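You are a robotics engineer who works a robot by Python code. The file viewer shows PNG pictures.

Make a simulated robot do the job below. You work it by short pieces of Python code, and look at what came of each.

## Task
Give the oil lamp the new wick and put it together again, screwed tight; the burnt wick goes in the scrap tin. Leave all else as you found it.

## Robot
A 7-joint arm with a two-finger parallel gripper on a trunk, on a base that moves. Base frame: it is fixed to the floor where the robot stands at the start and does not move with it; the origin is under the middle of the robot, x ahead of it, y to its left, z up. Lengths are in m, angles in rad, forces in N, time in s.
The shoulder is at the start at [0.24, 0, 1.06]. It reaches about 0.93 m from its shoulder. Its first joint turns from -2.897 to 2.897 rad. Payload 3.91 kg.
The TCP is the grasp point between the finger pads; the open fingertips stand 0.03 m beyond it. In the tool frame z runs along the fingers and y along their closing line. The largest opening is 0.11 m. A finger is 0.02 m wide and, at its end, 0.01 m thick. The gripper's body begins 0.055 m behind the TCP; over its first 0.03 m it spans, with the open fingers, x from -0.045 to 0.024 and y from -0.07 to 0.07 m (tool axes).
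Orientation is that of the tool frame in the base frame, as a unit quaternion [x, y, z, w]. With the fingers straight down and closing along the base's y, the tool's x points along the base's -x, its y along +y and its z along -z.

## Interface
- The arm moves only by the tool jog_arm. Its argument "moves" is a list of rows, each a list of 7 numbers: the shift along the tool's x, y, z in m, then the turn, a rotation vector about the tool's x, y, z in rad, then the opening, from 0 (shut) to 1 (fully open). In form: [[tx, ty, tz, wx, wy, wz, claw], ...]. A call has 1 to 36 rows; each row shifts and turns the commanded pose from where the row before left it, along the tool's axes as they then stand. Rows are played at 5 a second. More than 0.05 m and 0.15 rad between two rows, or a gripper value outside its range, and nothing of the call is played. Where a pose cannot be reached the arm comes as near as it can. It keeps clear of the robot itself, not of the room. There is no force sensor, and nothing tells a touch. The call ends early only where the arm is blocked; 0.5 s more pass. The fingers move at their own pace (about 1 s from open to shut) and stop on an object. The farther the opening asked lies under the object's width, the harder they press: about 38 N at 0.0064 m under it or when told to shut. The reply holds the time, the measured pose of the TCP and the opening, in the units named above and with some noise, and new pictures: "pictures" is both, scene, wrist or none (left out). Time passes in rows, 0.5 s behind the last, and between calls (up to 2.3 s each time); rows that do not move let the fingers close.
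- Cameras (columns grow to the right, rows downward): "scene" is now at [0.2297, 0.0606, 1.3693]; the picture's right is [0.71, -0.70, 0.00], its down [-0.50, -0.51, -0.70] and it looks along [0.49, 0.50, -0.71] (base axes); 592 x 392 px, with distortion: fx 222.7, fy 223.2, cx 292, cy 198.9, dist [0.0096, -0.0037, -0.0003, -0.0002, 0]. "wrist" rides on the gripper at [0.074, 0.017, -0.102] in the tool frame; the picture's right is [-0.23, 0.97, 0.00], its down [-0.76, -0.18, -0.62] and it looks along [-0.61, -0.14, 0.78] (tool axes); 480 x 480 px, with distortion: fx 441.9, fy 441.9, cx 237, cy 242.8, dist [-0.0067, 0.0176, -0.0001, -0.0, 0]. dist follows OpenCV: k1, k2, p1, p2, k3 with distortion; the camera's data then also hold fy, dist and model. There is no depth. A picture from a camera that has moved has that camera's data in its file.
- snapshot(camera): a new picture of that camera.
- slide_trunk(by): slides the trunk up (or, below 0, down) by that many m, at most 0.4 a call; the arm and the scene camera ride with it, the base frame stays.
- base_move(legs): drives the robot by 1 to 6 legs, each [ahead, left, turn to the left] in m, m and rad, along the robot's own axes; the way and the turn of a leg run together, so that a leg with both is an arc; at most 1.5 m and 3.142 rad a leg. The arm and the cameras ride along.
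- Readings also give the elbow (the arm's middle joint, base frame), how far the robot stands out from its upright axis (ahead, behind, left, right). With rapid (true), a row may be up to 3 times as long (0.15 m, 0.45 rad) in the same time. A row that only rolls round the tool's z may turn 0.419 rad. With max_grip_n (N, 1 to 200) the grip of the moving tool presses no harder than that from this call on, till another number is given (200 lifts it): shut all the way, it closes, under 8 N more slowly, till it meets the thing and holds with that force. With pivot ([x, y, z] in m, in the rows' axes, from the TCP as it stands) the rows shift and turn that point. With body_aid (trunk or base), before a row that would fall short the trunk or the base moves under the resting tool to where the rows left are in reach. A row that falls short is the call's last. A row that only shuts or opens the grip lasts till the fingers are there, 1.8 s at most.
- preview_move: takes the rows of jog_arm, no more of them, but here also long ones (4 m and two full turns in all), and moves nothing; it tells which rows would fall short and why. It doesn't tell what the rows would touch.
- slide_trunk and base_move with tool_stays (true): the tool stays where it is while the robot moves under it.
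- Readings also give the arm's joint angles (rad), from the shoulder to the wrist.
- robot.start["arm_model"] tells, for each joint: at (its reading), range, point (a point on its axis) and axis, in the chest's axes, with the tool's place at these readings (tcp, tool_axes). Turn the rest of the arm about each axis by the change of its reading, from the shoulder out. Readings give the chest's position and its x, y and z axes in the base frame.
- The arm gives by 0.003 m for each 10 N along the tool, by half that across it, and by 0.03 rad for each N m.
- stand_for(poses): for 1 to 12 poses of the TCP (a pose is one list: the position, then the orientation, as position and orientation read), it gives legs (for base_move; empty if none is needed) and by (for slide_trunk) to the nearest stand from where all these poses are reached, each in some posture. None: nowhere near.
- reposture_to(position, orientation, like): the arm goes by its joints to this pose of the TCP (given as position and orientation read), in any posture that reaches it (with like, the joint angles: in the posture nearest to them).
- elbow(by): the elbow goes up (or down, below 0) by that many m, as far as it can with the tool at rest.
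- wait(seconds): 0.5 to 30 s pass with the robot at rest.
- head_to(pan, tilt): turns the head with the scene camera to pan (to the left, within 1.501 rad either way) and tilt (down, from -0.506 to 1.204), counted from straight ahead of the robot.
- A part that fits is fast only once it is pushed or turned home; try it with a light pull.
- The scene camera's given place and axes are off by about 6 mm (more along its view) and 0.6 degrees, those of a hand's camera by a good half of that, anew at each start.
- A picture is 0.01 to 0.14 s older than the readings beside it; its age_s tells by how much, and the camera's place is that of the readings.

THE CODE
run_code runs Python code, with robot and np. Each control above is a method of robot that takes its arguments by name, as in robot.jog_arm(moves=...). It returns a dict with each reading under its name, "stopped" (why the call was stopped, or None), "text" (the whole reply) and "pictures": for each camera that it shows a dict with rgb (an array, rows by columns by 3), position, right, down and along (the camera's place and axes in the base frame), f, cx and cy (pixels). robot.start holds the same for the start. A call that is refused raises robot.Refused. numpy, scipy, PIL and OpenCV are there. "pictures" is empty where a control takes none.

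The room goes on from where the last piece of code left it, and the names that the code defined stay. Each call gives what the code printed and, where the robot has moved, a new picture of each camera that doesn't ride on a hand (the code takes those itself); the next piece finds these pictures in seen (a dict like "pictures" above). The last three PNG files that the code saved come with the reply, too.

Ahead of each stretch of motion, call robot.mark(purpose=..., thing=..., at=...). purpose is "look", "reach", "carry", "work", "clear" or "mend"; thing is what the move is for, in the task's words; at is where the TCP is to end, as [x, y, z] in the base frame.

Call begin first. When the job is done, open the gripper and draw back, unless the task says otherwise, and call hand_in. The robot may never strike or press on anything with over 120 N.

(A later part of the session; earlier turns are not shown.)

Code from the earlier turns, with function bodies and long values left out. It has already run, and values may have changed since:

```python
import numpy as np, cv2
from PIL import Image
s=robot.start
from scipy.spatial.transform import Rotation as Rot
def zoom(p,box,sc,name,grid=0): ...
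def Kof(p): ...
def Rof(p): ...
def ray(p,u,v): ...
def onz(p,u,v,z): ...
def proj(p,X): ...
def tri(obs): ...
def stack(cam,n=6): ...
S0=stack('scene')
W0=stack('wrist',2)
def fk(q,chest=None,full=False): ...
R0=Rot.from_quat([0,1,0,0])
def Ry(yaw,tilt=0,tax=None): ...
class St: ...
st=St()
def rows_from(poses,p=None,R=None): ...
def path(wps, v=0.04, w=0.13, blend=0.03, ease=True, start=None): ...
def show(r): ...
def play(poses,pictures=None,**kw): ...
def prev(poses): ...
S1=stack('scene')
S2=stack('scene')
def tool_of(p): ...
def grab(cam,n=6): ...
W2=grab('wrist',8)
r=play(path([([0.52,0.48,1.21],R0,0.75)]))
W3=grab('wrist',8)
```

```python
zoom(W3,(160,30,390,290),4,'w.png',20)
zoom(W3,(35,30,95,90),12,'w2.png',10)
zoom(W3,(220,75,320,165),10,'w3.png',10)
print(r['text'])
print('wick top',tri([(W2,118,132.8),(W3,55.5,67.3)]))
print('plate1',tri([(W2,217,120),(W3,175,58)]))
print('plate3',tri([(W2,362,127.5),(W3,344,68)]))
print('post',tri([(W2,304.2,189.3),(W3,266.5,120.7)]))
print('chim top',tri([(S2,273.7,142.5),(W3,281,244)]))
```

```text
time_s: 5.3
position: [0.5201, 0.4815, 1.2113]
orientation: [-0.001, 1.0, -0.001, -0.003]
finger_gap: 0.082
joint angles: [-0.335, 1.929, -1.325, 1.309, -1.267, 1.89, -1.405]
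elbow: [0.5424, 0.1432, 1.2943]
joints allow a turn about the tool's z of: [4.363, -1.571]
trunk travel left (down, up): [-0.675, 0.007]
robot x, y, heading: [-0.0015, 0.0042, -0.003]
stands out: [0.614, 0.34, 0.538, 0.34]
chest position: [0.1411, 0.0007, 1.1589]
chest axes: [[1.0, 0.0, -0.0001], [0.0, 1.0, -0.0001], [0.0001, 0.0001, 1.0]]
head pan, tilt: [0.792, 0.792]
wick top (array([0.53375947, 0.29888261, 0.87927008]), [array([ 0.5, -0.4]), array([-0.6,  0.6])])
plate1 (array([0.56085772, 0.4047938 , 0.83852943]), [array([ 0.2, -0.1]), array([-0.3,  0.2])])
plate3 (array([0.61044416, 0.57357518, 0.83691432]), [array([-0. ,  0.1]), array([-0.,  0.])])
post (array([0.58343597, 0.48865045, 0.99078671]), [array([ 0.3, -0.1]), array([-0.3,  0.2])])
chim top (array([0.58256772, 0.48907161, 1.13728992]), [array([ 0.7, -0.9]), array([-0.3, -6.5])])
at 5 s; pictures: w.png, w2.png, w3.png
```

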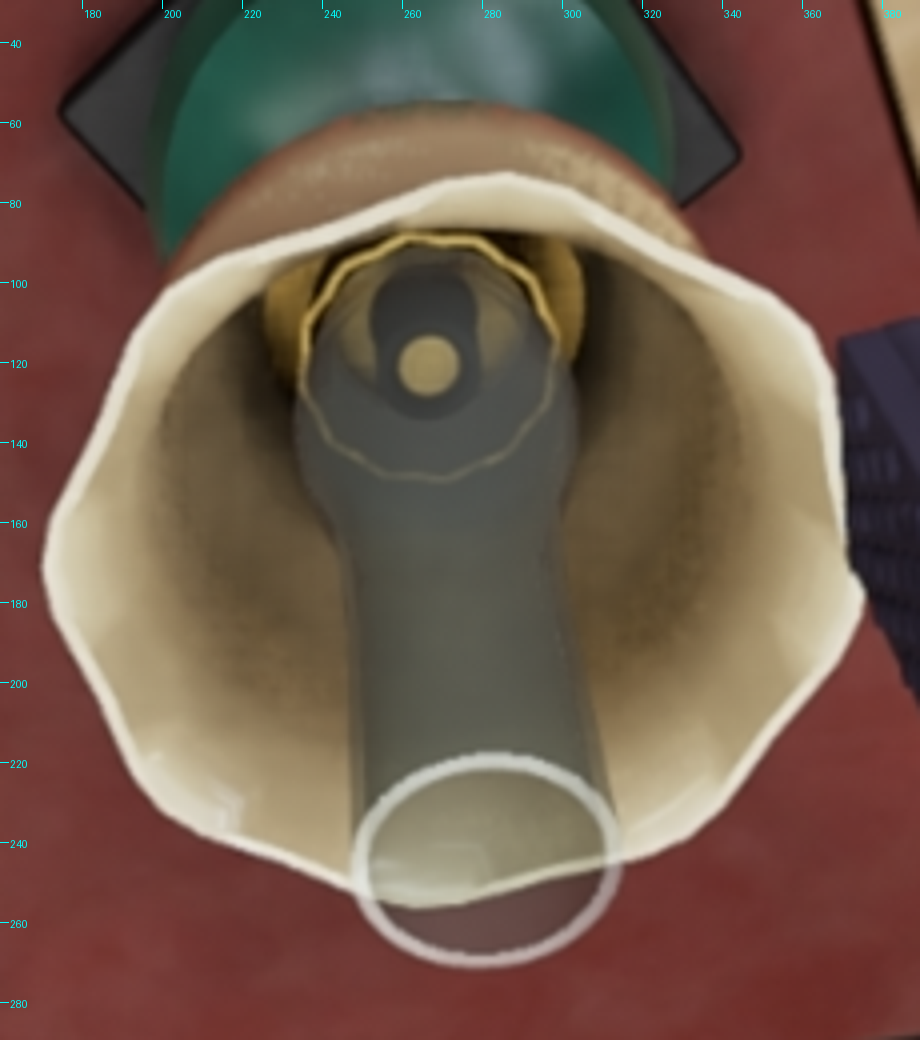

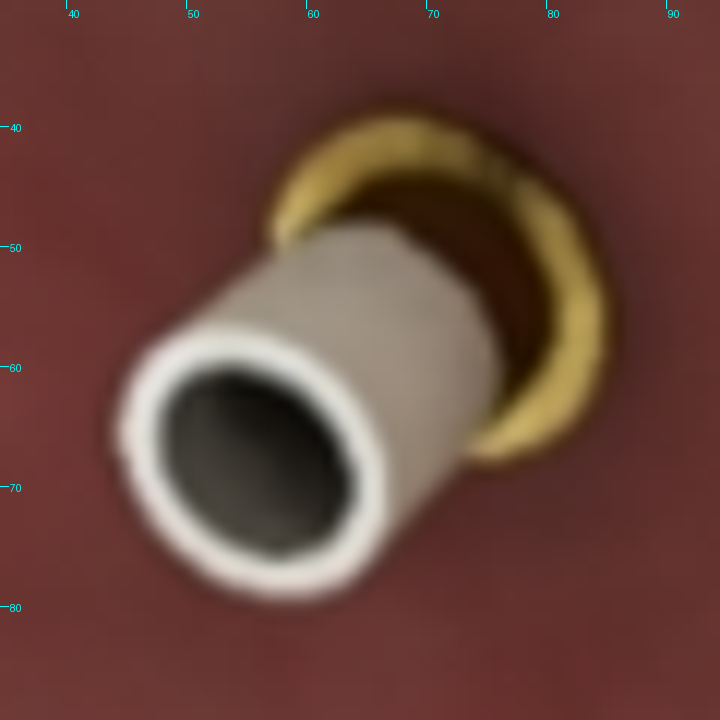

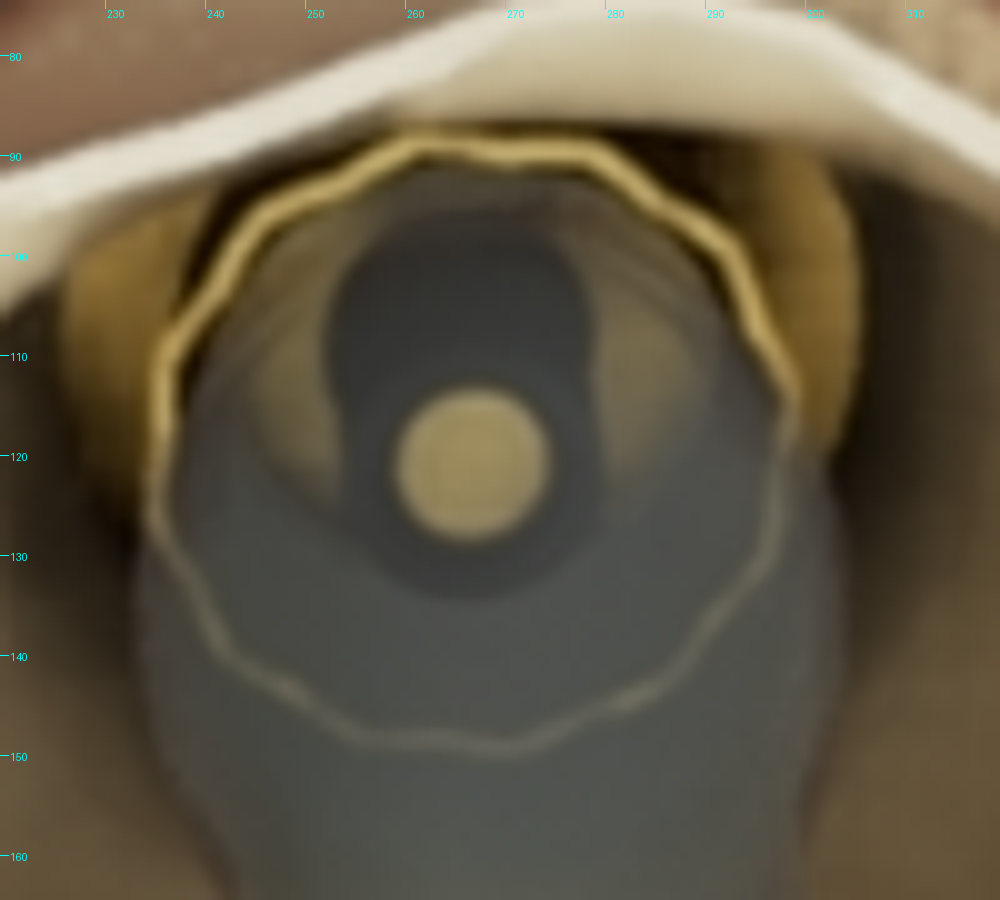

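```python
from PIL import ImageDraw
def wg(n=8):
    p=grab('wrist',n); r=st.last
    p['tp']=np.array(r['position']); p['tR']=Rot.from_quat(r['orientation']); p['gap']=r['finger_gap']; p['cp']=st.p.copy(); p['cR']=st.R; p['q']=r['joint angles']
    return p
W3.update(tp=np.array(r['position']),tR=Rot.from_quat(r['orientation']),gap=r['finger_gap'],cp=st.p.copy(),cR=st.R)
def overlay(p,box,sc,name,curves=(),pts=(),grid=20):
    zoom(p,box,sc,name,grid); im=Image.open(name).convert('RGB'); d=ImageDraw.Draw(im)
    f=lambda uv:[((u-box[0]+.5)*sc,(v-box[1]+.5)*sc) for u,v in uv]
    for cv in curves: d.line(f(proj(p,cv)),fill=(0,255,0),width=1)
    for X in pts:
        (u,v),=f(proj(p,X)); d.line([(u-4,v),(u+4,v)],fill=(255,0,255)); d.line([(u,v-4),(u,v+4)],fill=(255,0,255))
    im.save(name)
def circ(c,r,n=49):
    a=np.linspace(0,2*np.pi,n); return np.array(c)+np.c_[r*np.cos(a),r*np.sin(a),0*a]
def fing(p):
    out=[]
    for sg in (-1,1):
        y=sg*p['gap']/2
        out.append(p['tp']+p['tR'].apply([[-.01,y,-.03],[-.01,y,.03],[.01,y,.03],[.01,y,-.03]]))
    return out
robot.mark(purpose='reach',thing='lamp chimney',at=[0.583,0.489,1.115])
r=play(path([([0.583,0.489,1.185],R0,0.6)]))
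W4=wg(); S4=grab('scene')
overlay(W4,(0,0,480,360),3,'w.png',fing(W4)+[circ([0.5834,0.4887,1.14],0.0165)],[[0.5834,0.4887,0.991]])
overlay(S4,(235,95,315,235),7,'s.png',fing(W4),grid=10)
```

```text
t 6.5 stopped None pos [0.5826, 0.4904, 1.1873] cmd [0.583 0.489 1.185] gap 0.0661
  q [-0.349, 1.89, -1.381, 1.15, -1.34, 1.869, -1.578] elbow [0.5483, 0.1478, 1.2773] rot err [0.    0.006 0.004] chest [0.141, 0.0007, 1.159]
at 6 s; pictures: scene, w.png, s.png
```

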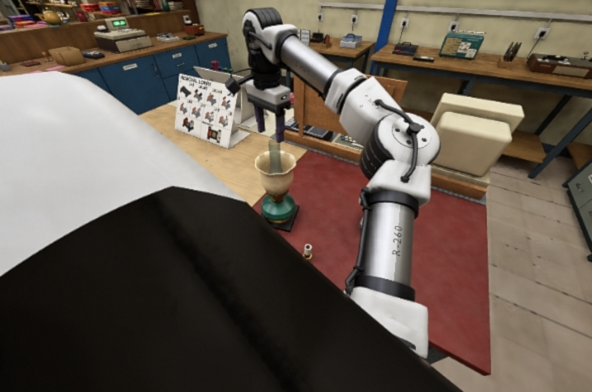

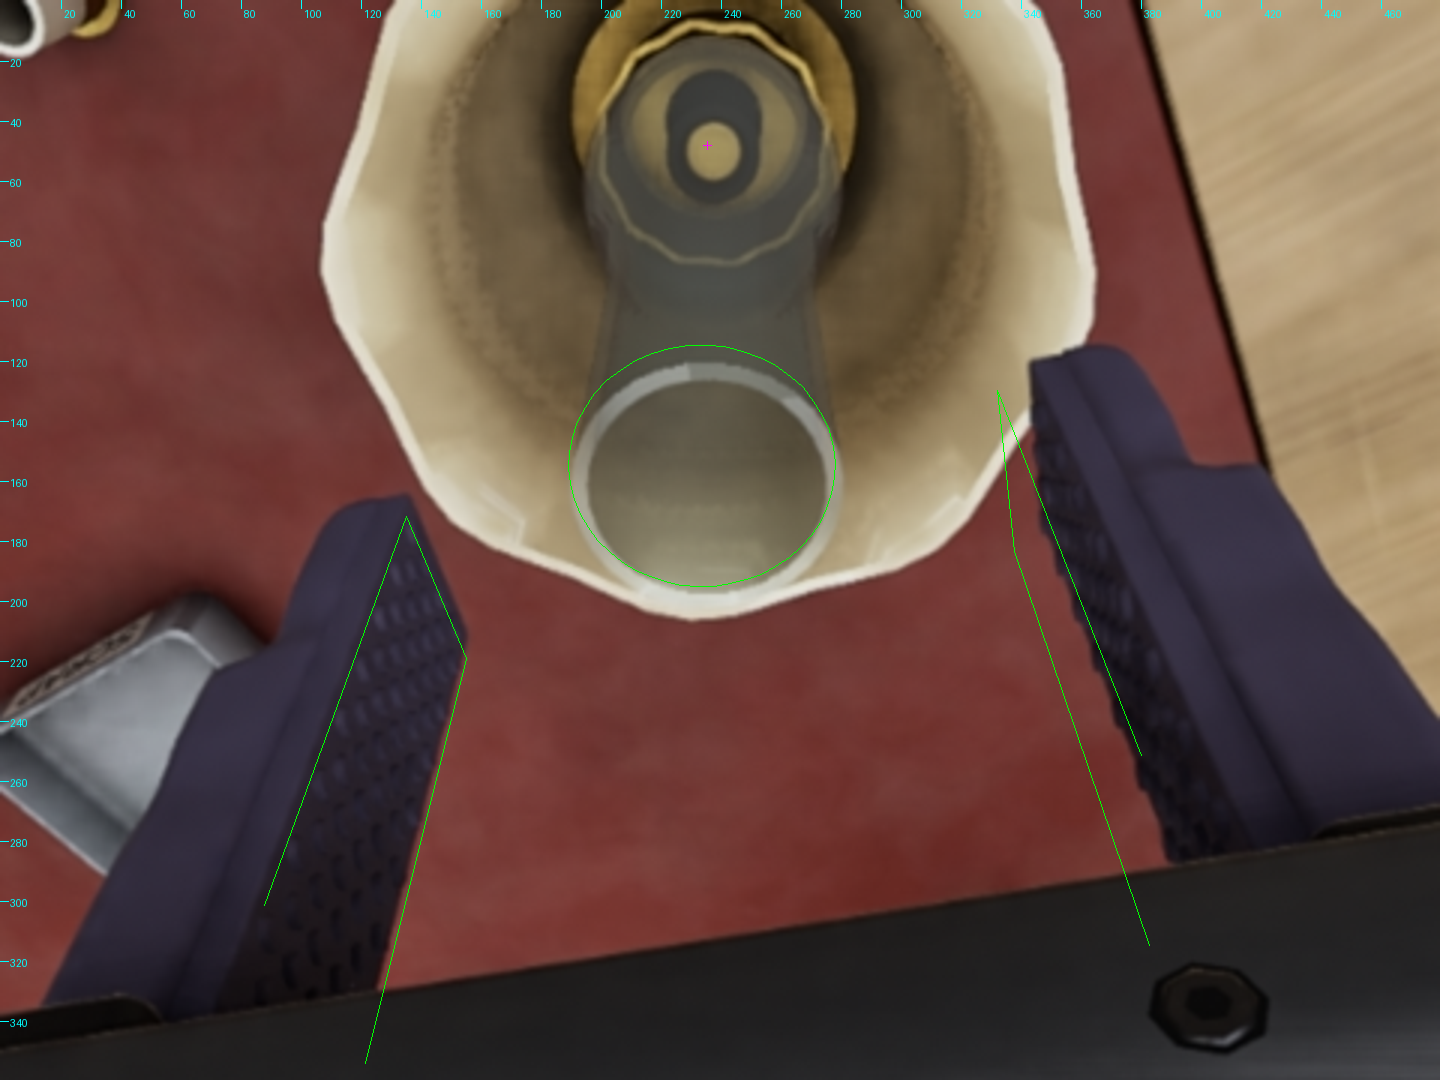

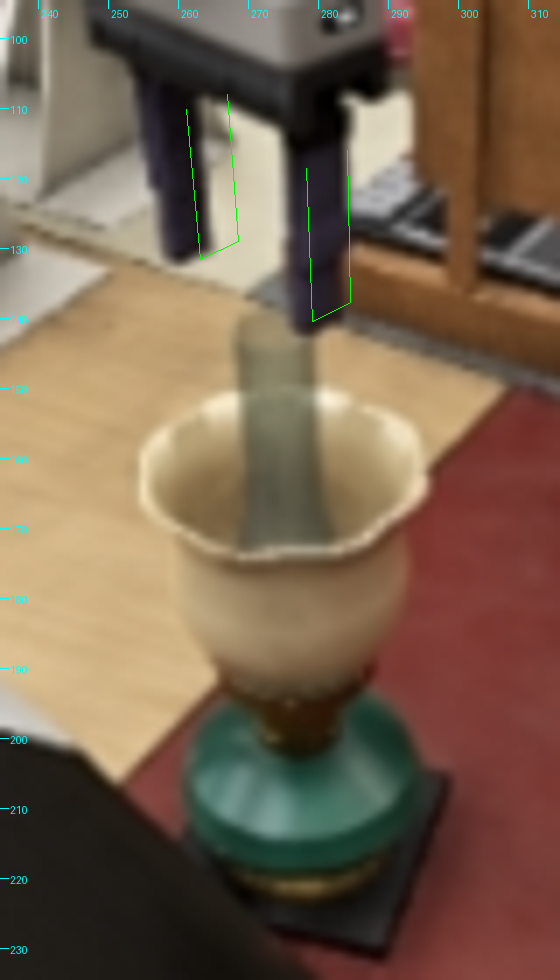

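```python
def multi(items,name,sc=10,h=20,cols=4,gain=1.0):
    tiles=[]
    for p,u,v in items:
        u0,v0=int(round(u))-h,int(round(v))-h
        im=Image.fromarray(np.clip(p['rgb']*gain,0,255).astype(np.uint8)).crop((u0,v0,u0+2*h,v0+2*h)).resize((2*h*sc,2*h*sc),Image.BICUBIC)
        d=ImageDraw.Draw(im); X,Y=(u-u0+.5)*sc,(v-v0+.5)*sc
        for a,b in [((-12,0),(-4,0)),((4,0),(12,0)),((0,-12),(0,-4)),((0,4),(0,12))]: d.line([(X+a[0],Y+a[1]),(X+b[0],Y+b[1])],fill=(0,255,0))
        d.text((3,3),f'{u:.1f},{v:.1f}',fill=(0,255,255)); tiles.append(im)
    w=2*h*sc; rows=(len(tiles)+cols-1)//cols
    o=Image.new('RGB',(w*cols,w*rows))
    for i,t in enumerate(tiles): o.paste(t,((i%cols)*w,(i//cols)*w))
    o.save(name)
multi([(W2,74.5,177.5),(W2,97.5,221),(W2,416.5,104),(W2,415.5,160),(W3,112.5,169),(W3,133.5,215),(W3,369,114),(W3,371,168),(W4,135.2,164.3),(W4,155.3,211.5),(W4,343,120),(W4,346,175)],'m.png',sc=10,h=14,gain=1.6)
multi([(W2,304.2,189.3),(W3,266.5,120.7),(W4,237.3,49.8),(W2,118,132.8),(W3,55.7,68),(W2,217,120),(W3,175,58),(W2,362,127.5),(W3,344,68),(W2,300,46),(W0,429,277),(S0,253,203.3)],'m2.png',sc=10,h=14,gain=1.3)
zoom(W4,(180,110,290,210),8,'w.png',10)
```

```text
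at 6 s; pictures: m.png, m2.png, w.png
```

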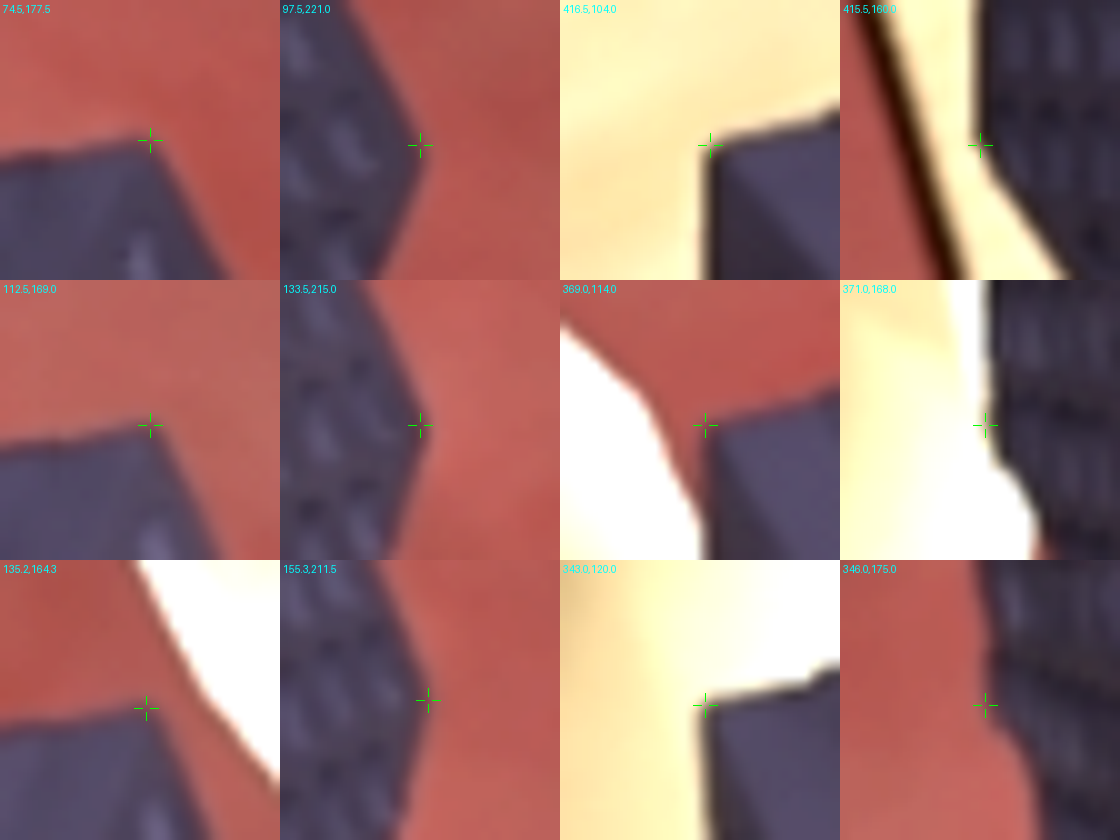

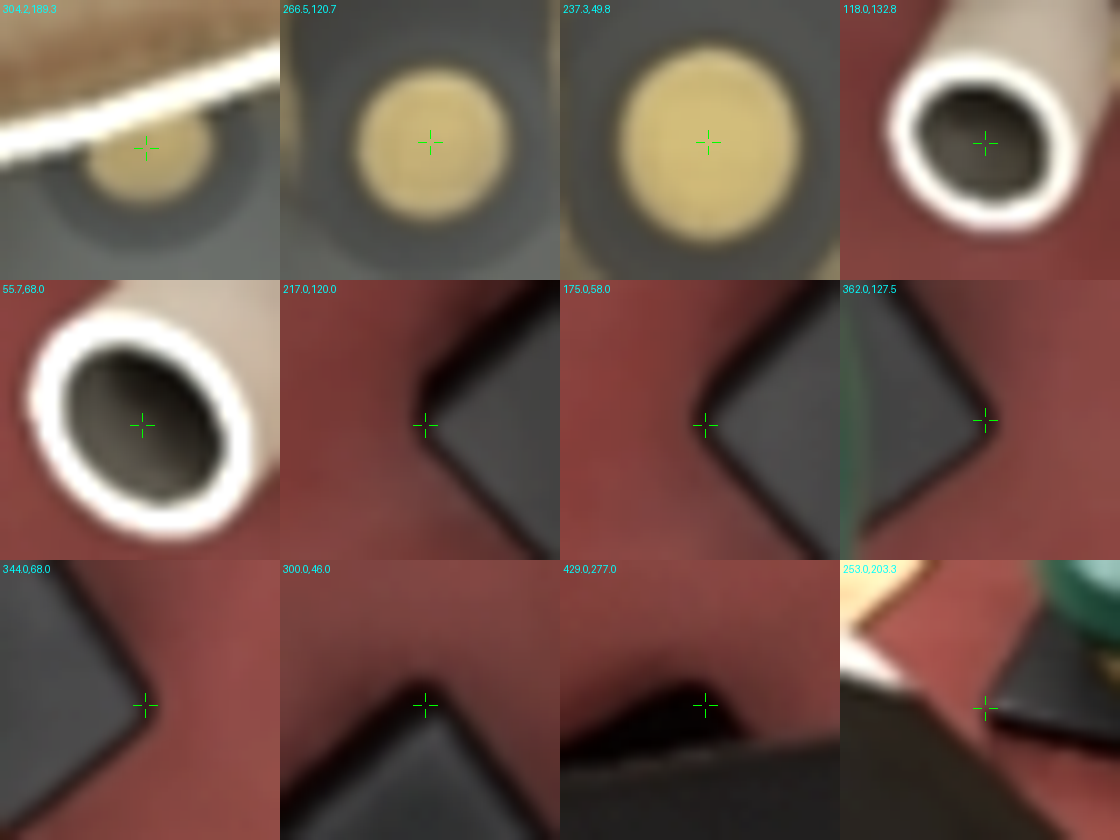

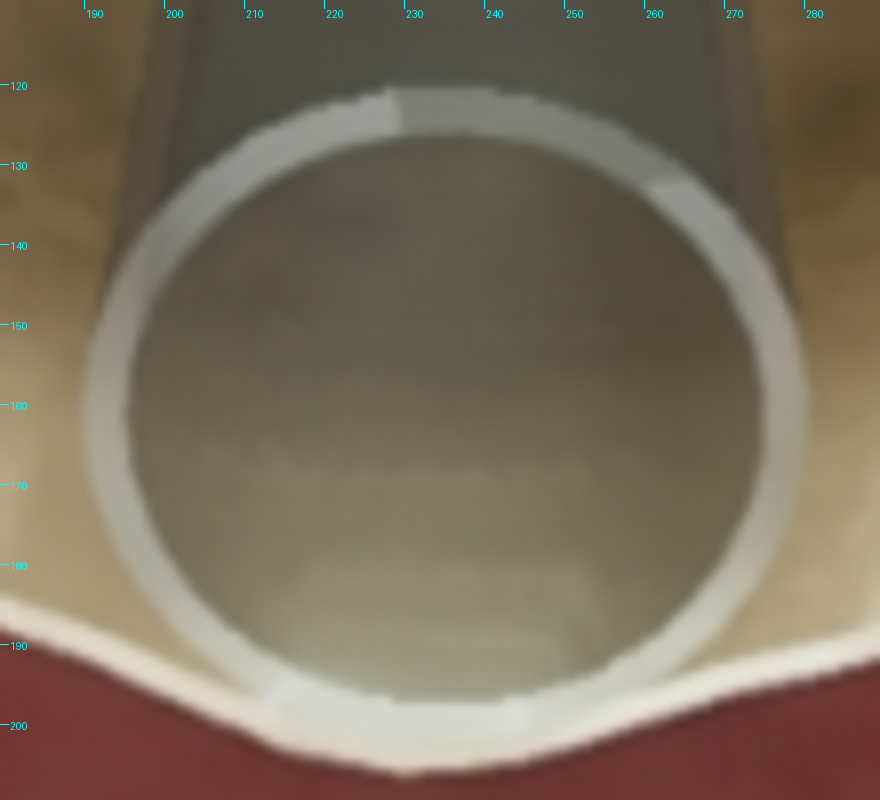

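```python
from scipy.optimize import least_squares
W0.update(cam='wrist',tp=np.array(s['position']),tR=Rot.from_quat(s['orientation']),gap=0.1102)
W2.update(tp=np.array([0.4314,0.4596,1.2419]),tR=Rot.from_rotvec([0,0.002,0.002])*R0,gap=0.1102)
for p in (S0,S1,S2): p['cam']='scene'
for p in (W0,W2,W3,W4):
    print(p['tR'].inv().apply(p['position']-p['tp']).round(4),(p['tR'].inv()*Rot.from_matrix(Rof(p))).as_rotvec().round(4))
Ttc=np.mean([p['tR'].inv().apply(p['position']-p['tp']) for p in (W0,W2,W3,W4)],0)
Rtc=Rot.concatenate([p['tR'].inv()*Rot.from_matrix(Rof(p)) for p in (W0,W2,W3,W4)]).mean()
V=dict(W0=W0,W2=W2,W3=W3,W4=W4,S0=S0,S1=S1,S2=S2)
OBS=[('post','W2',304.6,188.8,.7),('post','W3',266.7,120.8,.4),('post','W4',237.4,50.0,.4),
('wick','W2',117.8,132.8,.4),('wick','W3',55.7,68,.4),('wick','S0',309.2,227,.4),('wick','S2',307.4,246.7,.4),
('p1','W2',217,120,.6),('p1','W3',175,58,.6),('p1','S0',289,210.7,.7),('p1','S2',289.3,229.7,.7),
('p3','W2',362,127.7,.6),('p3','W3',344,68.2,.6),
('p2','W2',300,46,.6),('p2','W0',428.5,277,1.5),('p2','S0',253,203.3,.7),
('ctop','S2',273.7,142.5,.7)]
CIRC=[('ctop','rc','W4',[(189.8,161),(280.3,161),(235,120.1)],.5),('ctop','rci','W4',[(195.3,161),(274.8,161),(235,126),(235,197.3)],.5),
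('ctop','rc','W3',[(247.7,247),(314.7,242),(282,217.3),(279,271.3)],.6)]
FING=[(0.1102,-1,1,74.8,177.3),(0.1102,-1,-1,98,222),(0.1102,1,1,416,104),(0.1102,1,-1,415.3,161),(0.082,-1,1,113.2,168.7),(0.082,-1,-1,134.6,215.5),(0.082,1,1,369,113.8),(0.0661,-1,1,135.4,164),(0.0661,-1,-1,155.5,212),(0.0661,1,1,342.6,119.8)]
INIT=dict(post=[.583,.489,.99],wick=[.533,.298,.877],p1=[.56,.405,.836],p2=[.5,.514,.836],p3=[.61,.573,.836],ctop=[.583,.489,1.14],rc=[.0165],rci=[.0145])
EXTRA=[lambda P:(P['p1'][2]-P['p2'][2])/.0005,lambda P:(P['p1'][2]-P['p3'][2])/.0005,
 lambda P:(P['post'][:2]-(P['p1'][:2]+P['p3'][:2])/2)/.001, lambda P:(P['post'][:2]-P['ctop'][:2])/.002]
def applyd(p,d):
    q=dict(p); R=Rof(p)
    q['position']=np.array(p['position'])+R@d[:3]; R=R@Rot.from_rotvec(d[3:]).as_matrix()
    q['right'],q['down'],q['along']=R.T; return q
def viewd(p,P,n=None):
    q=applyd(p,P['dw'] if p['cam']=='wrist' else P['ds'])
    if n is not None and 'v_'+n in P:
        d=P['v_'+n]; Rn=Rot.from_rotvec(d[3:]); o=p['tp'] if p['cam']=='wrist' else p['position']
        q['position']=o+Rn.apply(q['position']-o)+d[:3]
        for k in('right','down','along'): q[k]=Rn.apply(q[k])
    return q
def toolcam(P):
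    p=dict(W4); p['position']=Ttc; p['right'],p['down'],p['along']=Rtc.as_matrix().T
    return applyd(p,P['dw'])
def BA(verbose=True):
    global CAL
    P0={k:np.array(v,float) for k,v in INIT.items()}
    P0.update(dw=np.zeros(6),ds=np.zeros(6),fg=np.array([.01,0,.03]))
    used=set([o[1] for o in OBS]+[o[2] for o in CIRC])
    for n in V:
        if n in used: P0['v_'+n]=np.zeros(6)
    keys=list(P0); idx=np.cumsum([0]+[len(P0[k]) for k in keys])
    un=lambda x:{k:x[idx[i]:idx[i+1]] for i,k in enumerate(keys)}
    def res(x,lab=False):
        P=un(x); out=[]
        vs={n:viewd(V[n],P,n) for n in used}
        for k,n,u,v,sg in OBS: out.append(((k,n),(proj(vs[n],P[k])[0]-[u,v])/sg))
        for k,rk,n,pts,sg in CIRC:
            e=[]
            for u,v in pts:
                X=onz(vs[n],u,v,P[k][2]); dist=np.linalg.norm(X-vs[n]['position'])
                e.append((np.linalg.norm(X[:2]-P[k][:2])-P[rk][0])/dist*vs[n]['f']/sg)
            out.append(((k,rk,n),np.array(e)))
        tc=toolcam(P); a,d,zt=P['fg']
        for g,sy,sx,u,v in FING: out.append((('f',g,sy,sx),(proj(tc,[sx*a,sy*(g/2+d),zt])[0]-[u,v])/.7))
        out.append(('dw',P['dw']/([.0025]*3+[.004]*3))); out.append(('ds',P['ds']/([.004,.004,.006]+[.007]*3)))
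        out.append(('fg',(P['fg']-[.01,0,.03])/[.001,.002,.002]))
        for n in used: out.append((n,P['v_'+n]/([.0005]*3+[.0012]*3)))
        for i,f in enumerate(EXTRA): out.append((('x',i),np.atleast_1d(f(P))))
        return out if lab else np.concatenate([o[1] for o in out])
    sol=least_squares(res,np.concatenate([P0[k] for k in keys]),x_scale=1e-3)
    CAL=un(sol.x); sd=un(np.sqrt(np.diag(np.linalg.pinv(sol.jac.T@sol.jac))))
    print('cost',sol.cost,'n',len(sol.fun)-len(sol.x))
    for k in keys:
        if not k.startswith('v_'): print(k,CAL[k].round(4),'+-',sd[k].round(4))
    for l,e in res(sol.x,True):
        if np.abs(e).max()>1.8: print(' big',l,e.round(1))
    for k in INIT: INIT[k]=CAL[k].copy()
BA()
def C(p,n=None): return viewd(p,CAL,n)
```

```text
[ 0.0739  0.0179 -0.1029] [-0.4803 -0.6033  1.722 ]
[ 0.074   0.0172 -0.1024] [-0.4784 -0.6041  1.7229]
[ 0.0741  0.0174 -0.1003] [-0.4784 -0.6049  1.7242]
[ 0.0742  0.0174 -0.1012] [-0.4777 -0.604   1.7236]
cost 8.939062585098544 n 51
post [0.5891 0.4863 0.9823] +- [0.0012 0.0007 0.0027]
wick [0.5381 0.293  0.8713] +- [0.0013 0.0014 0.003 ]
p1 [0.5646 0.4011 0.8312] +- [0.0013 0.0012 0.003 ]
p2 [0.5029 0.5109 0.8311] +- [0.0013 0.0012 0.003 ]
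p3 [0.6141 0.5717 0.8312] +- [0.0014 0.0012 0.0031]
ctop [0.5894 0.4859 1.1377] +- [0.0013 0.0004 0.0023]
rc [0.0171] +- [0.0002]
rci [0.0151] +- [0.0002]
dw [-0.0019  0.0021  0.0024  0.0014 -0.0001 -0.0017] +- [0.0005 0.001  0.0014 0.0029 0.0028 0.0015]
ds [ 0.0037 -0.0011 -0.004   0.0008  0.0073  0.0028] +- [0.003  0.0031 0.0045 0.0046 0.0045 0.0049]
fg [0.0098 0.0012 0.0302] +- [0.0001 0.0003 0.0016]
at 6 s; pictures: none, as the robot has not moved
```

```python
def tool(p):
    R=Rot.from_matrix(Rof(p))*Rtc.inv(); return p['position']-R.apply(Ttc),R
def wg(n=8):
    p=grab('wrist',n); r=st.last
    p['tp'],p['tR']=tool(p); p['gap']=r['finger_gap']; p['cp']=st.p.copy(); p['cR']=st.R; p['q']=r['joint angles']
    print('  tool',p['tp'].round(4),'err',(p['tp']-st.p).round(4),'rot',(p['tR']*st.R.inv()).as_rotvec().round(4))
    return p
for p in (W0,W2,W3,W4):
    p['tp'],p['tR']=tool(p); print(p['tp'].round(4),(p['tR']*R0.inv()).as_rotvec().round(4))
print('tin',[onz(C(W2),u,v,0.86).round(3) for u,v in [(77,297),(138,267),(175,305),(116,331)]])
AX=np.array([0.5892,0.486])
prev(path([([*AX,1.112],R0,.5),([*AX,1.255],R0,.5),([0.65,0.07,1.2],R0,.5),([0.65,0.07,0.98],R0,.5)],blend=0.001))
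r=play(path([([AX[0],AX[1]-0.001,1.165],R0,0.52),([AX[0],AX[1]-0.001,1.112],R0,0.48)],v=0.025,blend=0.01))
W5=wg()
overlay(C(W5),(0,0,480,360),2,'w.png',fing(W5)+[circ([*AX,1.1377],0.0171)],[CAL['post']])
```

```text
[0.1886 0.3611 1.0983] [ 0.0009 -0.0007  0.0015]
[0.4315 0.4593 1.2426] [-0.0003  0.0022  0.0022]
[0.5201 0.4813 1.2099] [-0.0023  0.0058  0.0008]
[0.5823 0.4902 1.1867] [-0.0003  0.0067  0.0036]
tin [array([0.784, 0.121, 0.86 ]), array([0.746, 0.236, 0.86 ]), array([0.834, 0.264, 0.86 ]), array([0.872, 0.149, 0.86 ])]
every row is in reach
t 8.3 stopped None pos [0.5915, 0.4869, 1.1126] cmd [0.5892 0.485  1.112 ] gap 0.0528
  q [-0.288, 1.791, -1.433, 1.276, -1.398, 1.761, -1.548] elbow [0.5669, 0.1349, 1.2427] rot err [ 0.002 -0.002  0.004] chest [0.1411, 0.0007, 1.159]
  tool [0.5921 0.4871 1.1124] err [0.0029 0.0021 0.0004] rot [ 0.0012 -0.0011  0.0043]
at 8 s; pictures: scene, w.png
```

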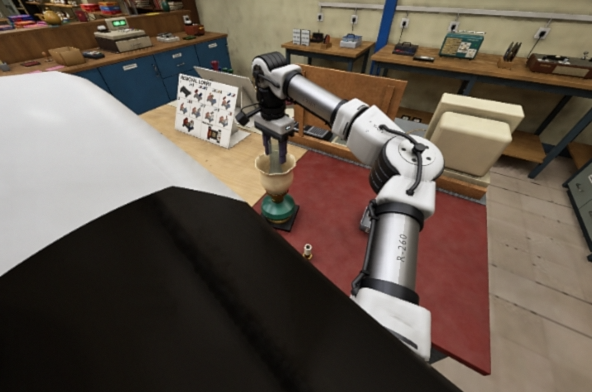

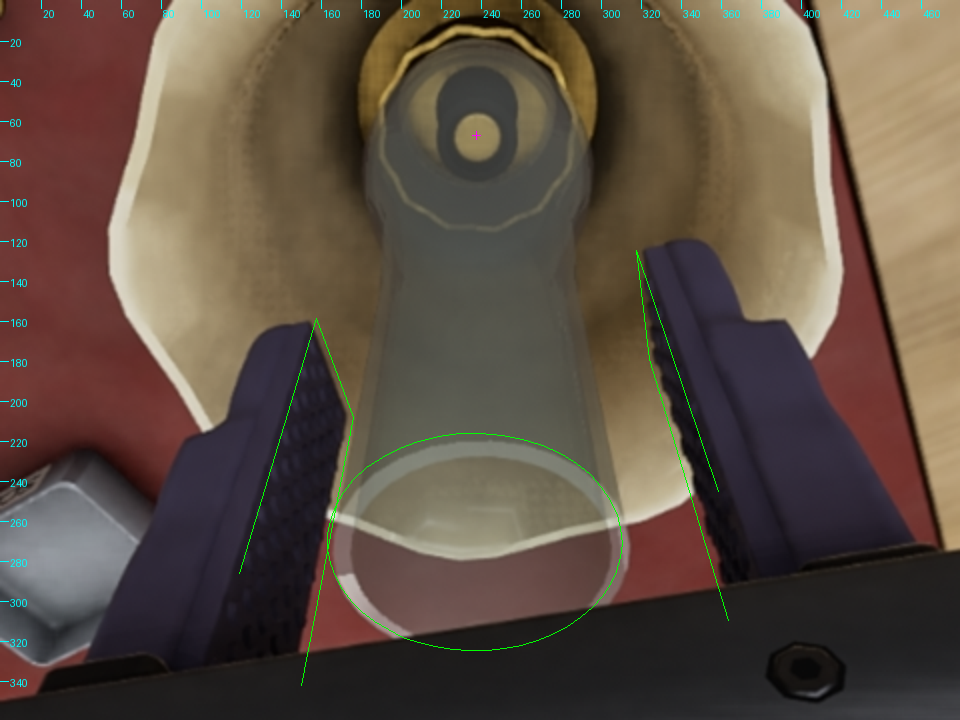

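```python
robot.mark(purpose='reach',thing='lamp chimney',at=[0.590,0.486,1.112])
p=st.p+[-0.002,-0.001,0]
r=play([(p,R0,0.40),(p,R0,0.35),(p,R0,0.0)]+[(p,R0,0.0)]*3,max_grip_n=15)
W6=wg()
overlay(C(W6),(0,0,480,360),2,'w.png',fing(W6)+[circ([*AX,1.1377],0.0171)],[CAL['post']])
```

```text
t 10.2 stopped None pos [0.5894, 0.4858, 1.1129] cmd [0.5872 0.484  1.112 ] gap 0.035
  q [-0.286, 1.792, -1.431, 1.286, -1.395, 1.761, -1.539] elbow [0.5642, 0.1322, 1.2429] rot err [ 0.002 -0.002  0.002] chest [0.1411, 0.0007, 1.159]
  tool [0.5896 0.4852 1.1134] err [0.0024 0.0012 0.0014] rot [ 0.0034 -0.0001  0.0034]
at 10 s; pictures: scene, w.png
```

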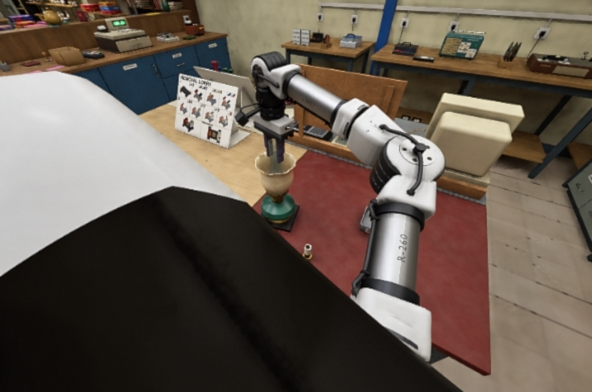

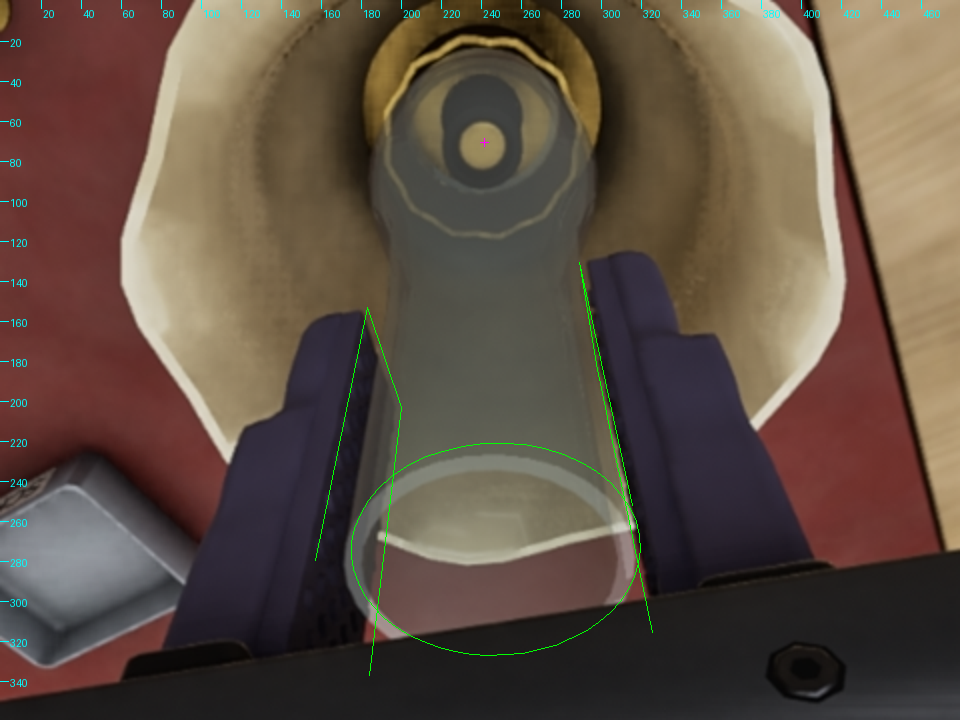

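```python
CH_GRASP=(W6['tp'].copy(),W6['tR'],st.p.copy())
robot.mark(purpose='carry',thing='lamp chimney',at=[0.65,0.07,0.98])
p=st.p.copy()
ps=path([(p+[0,0,0.03],R0,0)],v=0.012,ease=False)+path([(p+[0,0,0.145],R0,0)],v=0.03,start=(p+[0,0,0.03],R0,0))
r=play(ps)
W7=wg(); S7=grab('scene')
overlay(C(W7),(0,0,480,360),2,'w.png',[],[CAL['post']])
overlay(C(S7),(235,80,315,235),7,'s.png',[circ([*AX,z],0.025) for z in (1.07,1.10)],grid=10)
```

```text
t 12.4 stopped None pos [0.5877, 0.4838, 1.2588] cmd [0.5872 0.484  1.257 ] gap 0.035
  q [-0.405, 1.995, -1.358, 0.981, -1.312, 1.969, -1.658] elbow [0.5262, 0.1588, 1.314] rot err [0.002 0.    0.002] chest [0.1412, 0.0008, 1.159]
  tool [0.5874 0.483  1.2588] err [ 0.0002 -0.001   0.0018] rot [ 0.004  -0.0001  0.0001]
at 12 s; pictures: scene, w.png, s.png
```

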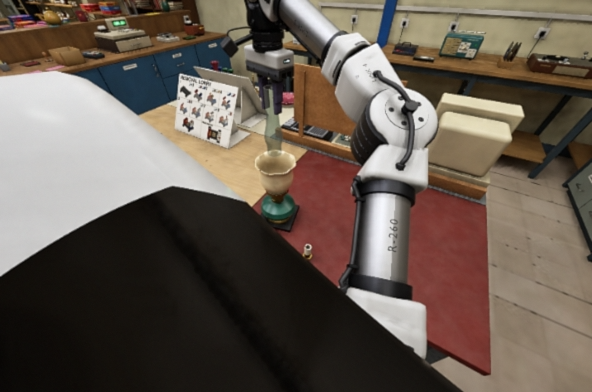

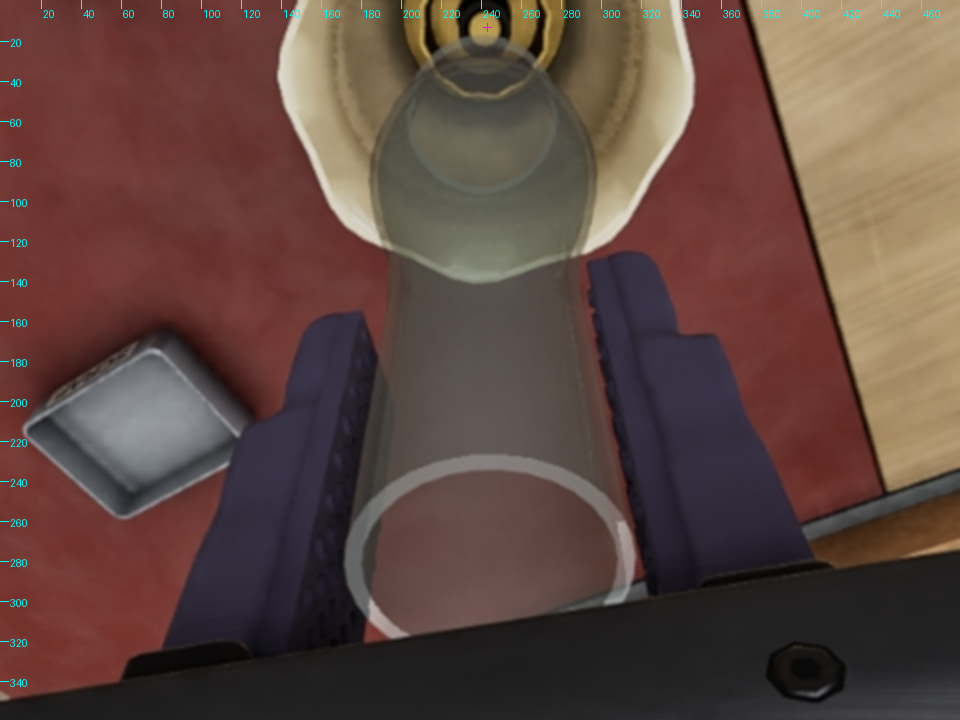

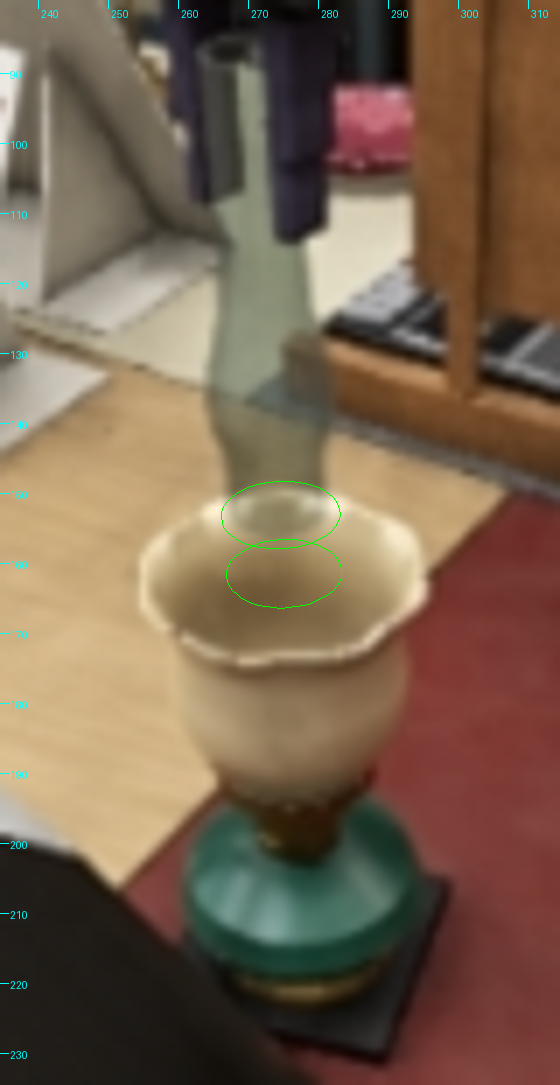

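```python
zoom(W7,(180,0,300,110),8,'w.png',10)
multi([(W5,237.7,67.3),(W6,240.2,71.3),(W7,241.5,13),(W7,61,257.5),(W4,0,0),(W2,116,331),(W2,77,297),(W7,11.5,214),(W2,138,267),(W7,77,173),(W4,60,211),(W5,42,240)],'m.png',sc=10,h=14,gain=1.2)
zoom(S0,(295,215,325,250),25,'s.png',5)
```

```text
at 12 s; pictures: w.png, m.png, s.png
```

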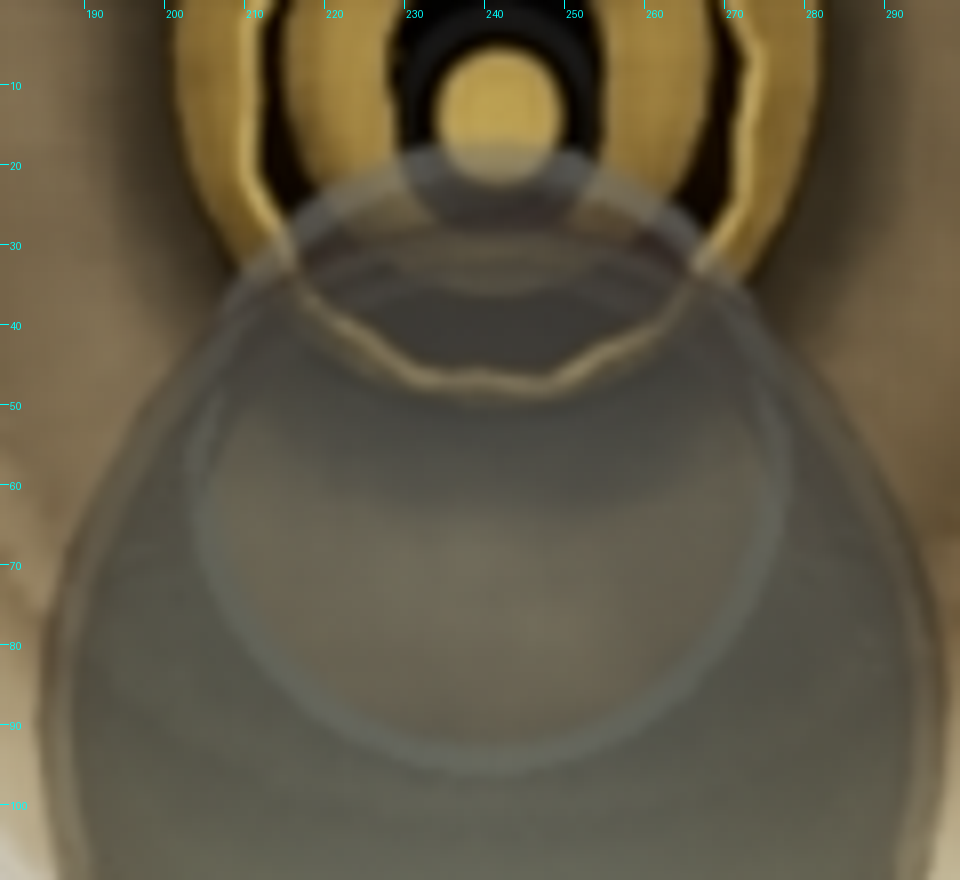

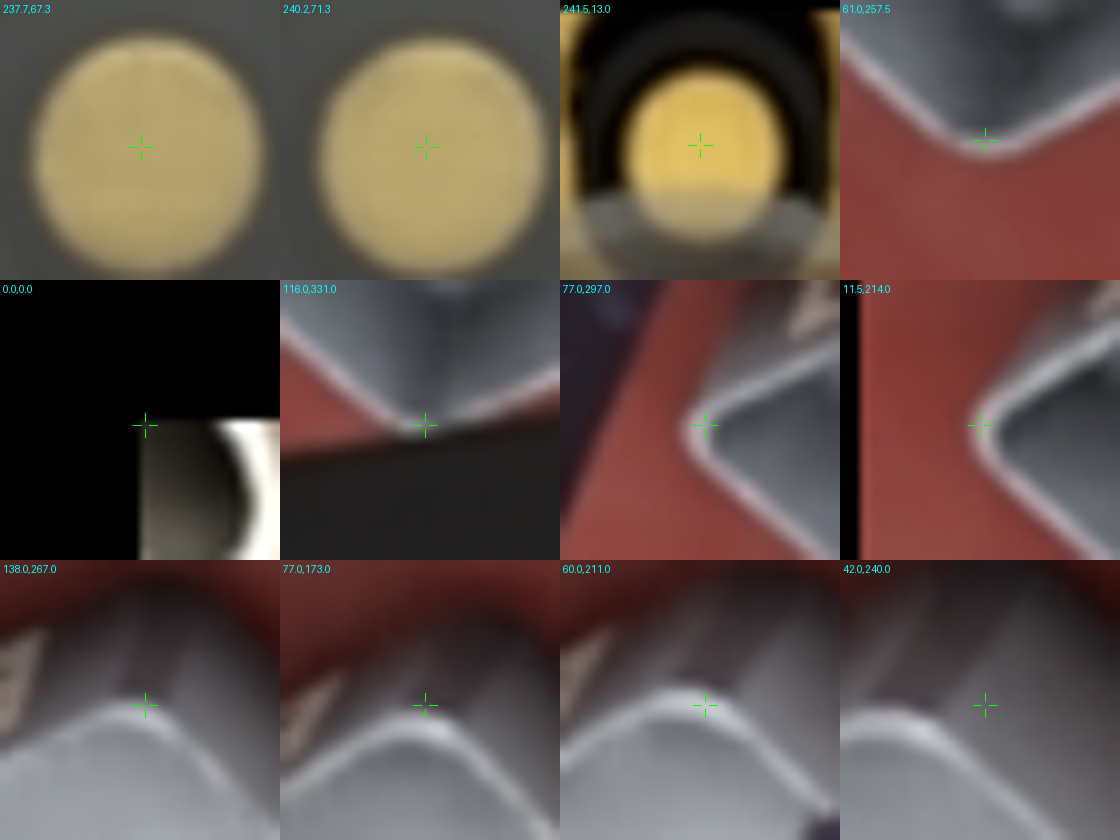

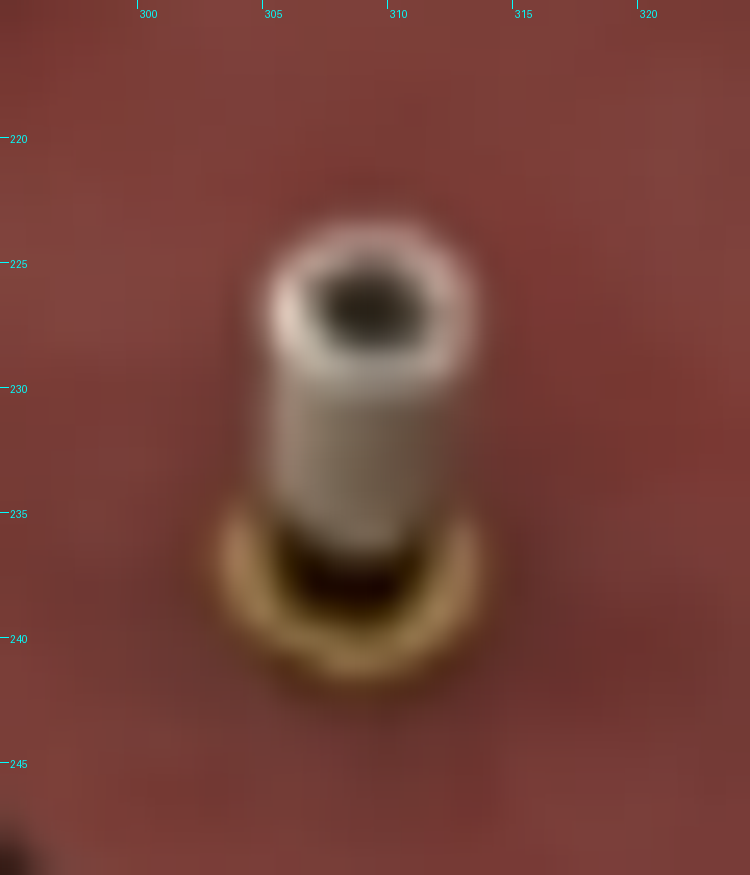

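```python
V.update(W5=W5,W6=W6,W7=W7,S7=S7)
OBS+=[('post','W5',238.3,68.0,.4),('post','W6',240.7,72.0,.4),('post','W7',241.8,14,.4),
('t1','W2',76,297.7,.6),('t1','W7',11.8,214.7,.6),('t2','W2',137.3,268.2,.6),('t2','W7',77,174.9,.6),('t2','W4',59,210.8,.6),('t2','W5',33.5,241.7,.8),
('t4','W2',115,331,.7),('t4','W7',61,258.7,.6),('wb','S0',308.6,237.2,.4)]
CIRC+=[('wb','rf','W2',[(114.3,114),(124,104.2),(138.4,117),(135,124)],.5),('wb','rf','W3',[(57,48),(68,38.8),(85,56),(76,68)],.5),
('ctop','rc','W5',[(164.5,272),(313.5,272),(239,219.5)],.8)]
INIT.update(t1=[.78,.12,.86],t2=[.75,.236,.86],t4=[.87,.15,.86],wb=[.538,.293,.824],rf=[.014])
EXTRA+=[lambda P:(P['wb'][:2]-P['wick'][:2])/.0003,lambda P:(P['t1'][2]-P['t2'][2])/.0003,lambda P:(P['t1'][2]-P['t4'][2])/.0003]
BA()
def fitcirc(p,pts,z):
    X=np.array([onz(p,u,v,z)[:2] for u,v in pts]); A=np.c_[2*X,np.ones(len(X))]; k=np.linalg.lstsq(A,(X**2).sum(1),rcond=None)[0]
    return k[:2],np.sqrt(k[2]+k[:2]@k[:2])
bp=[(202.5,59),(278.7,57),(241,17),(240.5,96.3)]
for z in [0.945,0.95,0.955,0.96,0.965]: print(z,fitcirc(C(W6,'W6'),bp,z))
```

```text
cost 13.30944163672708 n 77
post [0.5894 0.4862 0.9826] +- [0.0009 0.0005 0.0024]
wick [0.5386 0.293  0.8713] +- [0.0011 0.0012 0.0028]
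p1 [0.565  0.4012 0.8317] +- [0.0011 0.001  0.0028]
p2 [0.5033 0.511  0.8316] +- [0.0012 0.001  0.0028]
p3 [0.6145 0.5718 0.8317] +- [0.0012 0.001  0.0028]
ctop [0.5891 0.4859 1.1386] +- [0.0009 0.0003 0.0019]
rc [0.0171] +- [0.0002]
rci [0.015] +- [0.0002]
t1 [0.7883 0.1158 0.8548] +- [0.0025 0.0028 0.0037]
t2 [0.751  0.2322 0.8548] +- [0.0021 0.0021 0.0037]
t4 [0.8772 0.1445 0.8548] +- [0.0031 0.0027 0.0037]
wb [0.5386 0.293  0.8219] +- [0.0011 0.0012 0.0031]
rf [0.0145] +- [0.0002]
dw [-0.002   0.002   0.0024  0.0004  0.0006 -0.0012] +- [0.0004 0.001  0.0014 0.0023 0.0023 0.0014]
ds [ 0.0036 -0.0012 -0.0044  0.0013  0.0074  0.0029] +- [0.003  0.0031 0.0044 0.0045 0.0044 0.0048]
fg [0.0098 0.0012 0.0302] +- [0.0001 0.0003 0.0016]
0.945 (array([0.59360111, 0.48547637]), np.float64(0.022261176395971184))
0.95 (array([0.59219742, 0.48574226]), np.float64(0.021848042273780365))
0.955 (array([0.59079373, 0.48600815]), np.float64(0.021434908151586204))
0.96 (array([0.58939003, 0.48627404]), np.float64(0.02102177402939642))
0.965 (array([0.58798634, 0.48653993]), np.float64(0.020608639907203203))
at 12 s; pictures: none, as the robot has not moved
```

```python
PA=np.array([0.65,0.07])
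robot.mark(purpose='carry',thing='lamp chimney',at=[0.65,0.07,0.973])
ps=path([([0.605,0.36,1.245],R0,0),([*PA,1.07],R0,0),([*PA,0.988],R0,0)],v=0.04,blend=0.04)
prev(ps)
r=play(ps)
W8=wg(); S8=grab('scene')
zoom(W8,(0,0,480,360),2,'w.png',20)
print(proj(C(S8),[*PA,0.82]))
overlay(C(S8),(350,180,470,320),7,'s.png',[circ([*W8['tp'][:2],0.82],0.021)],grid=10)
```

```text
every row is in reach
t 16.0 stopped None pos [0.65, 0.0699, 0.9876] cmd [0.65  0.07  0.988] gap 0.035
  q [0.888, 1.649, -1.524, 2.105, -1.478, 1.573, -1.923] elbow [0.4909, -0.2568, 1.1898] rot err [-0.002  0.002  0.002] chest [0.1412, 0.0007, 1.1592]
  tool [0.6508 0.069  0.9884] err [ 0.0008 -0.001   0.0004] rot [-0.0014  0.0019  0.0012]
[[385.48264195 278.43795563]]
at 16 s; pictures: scene, w.png, s.png
```

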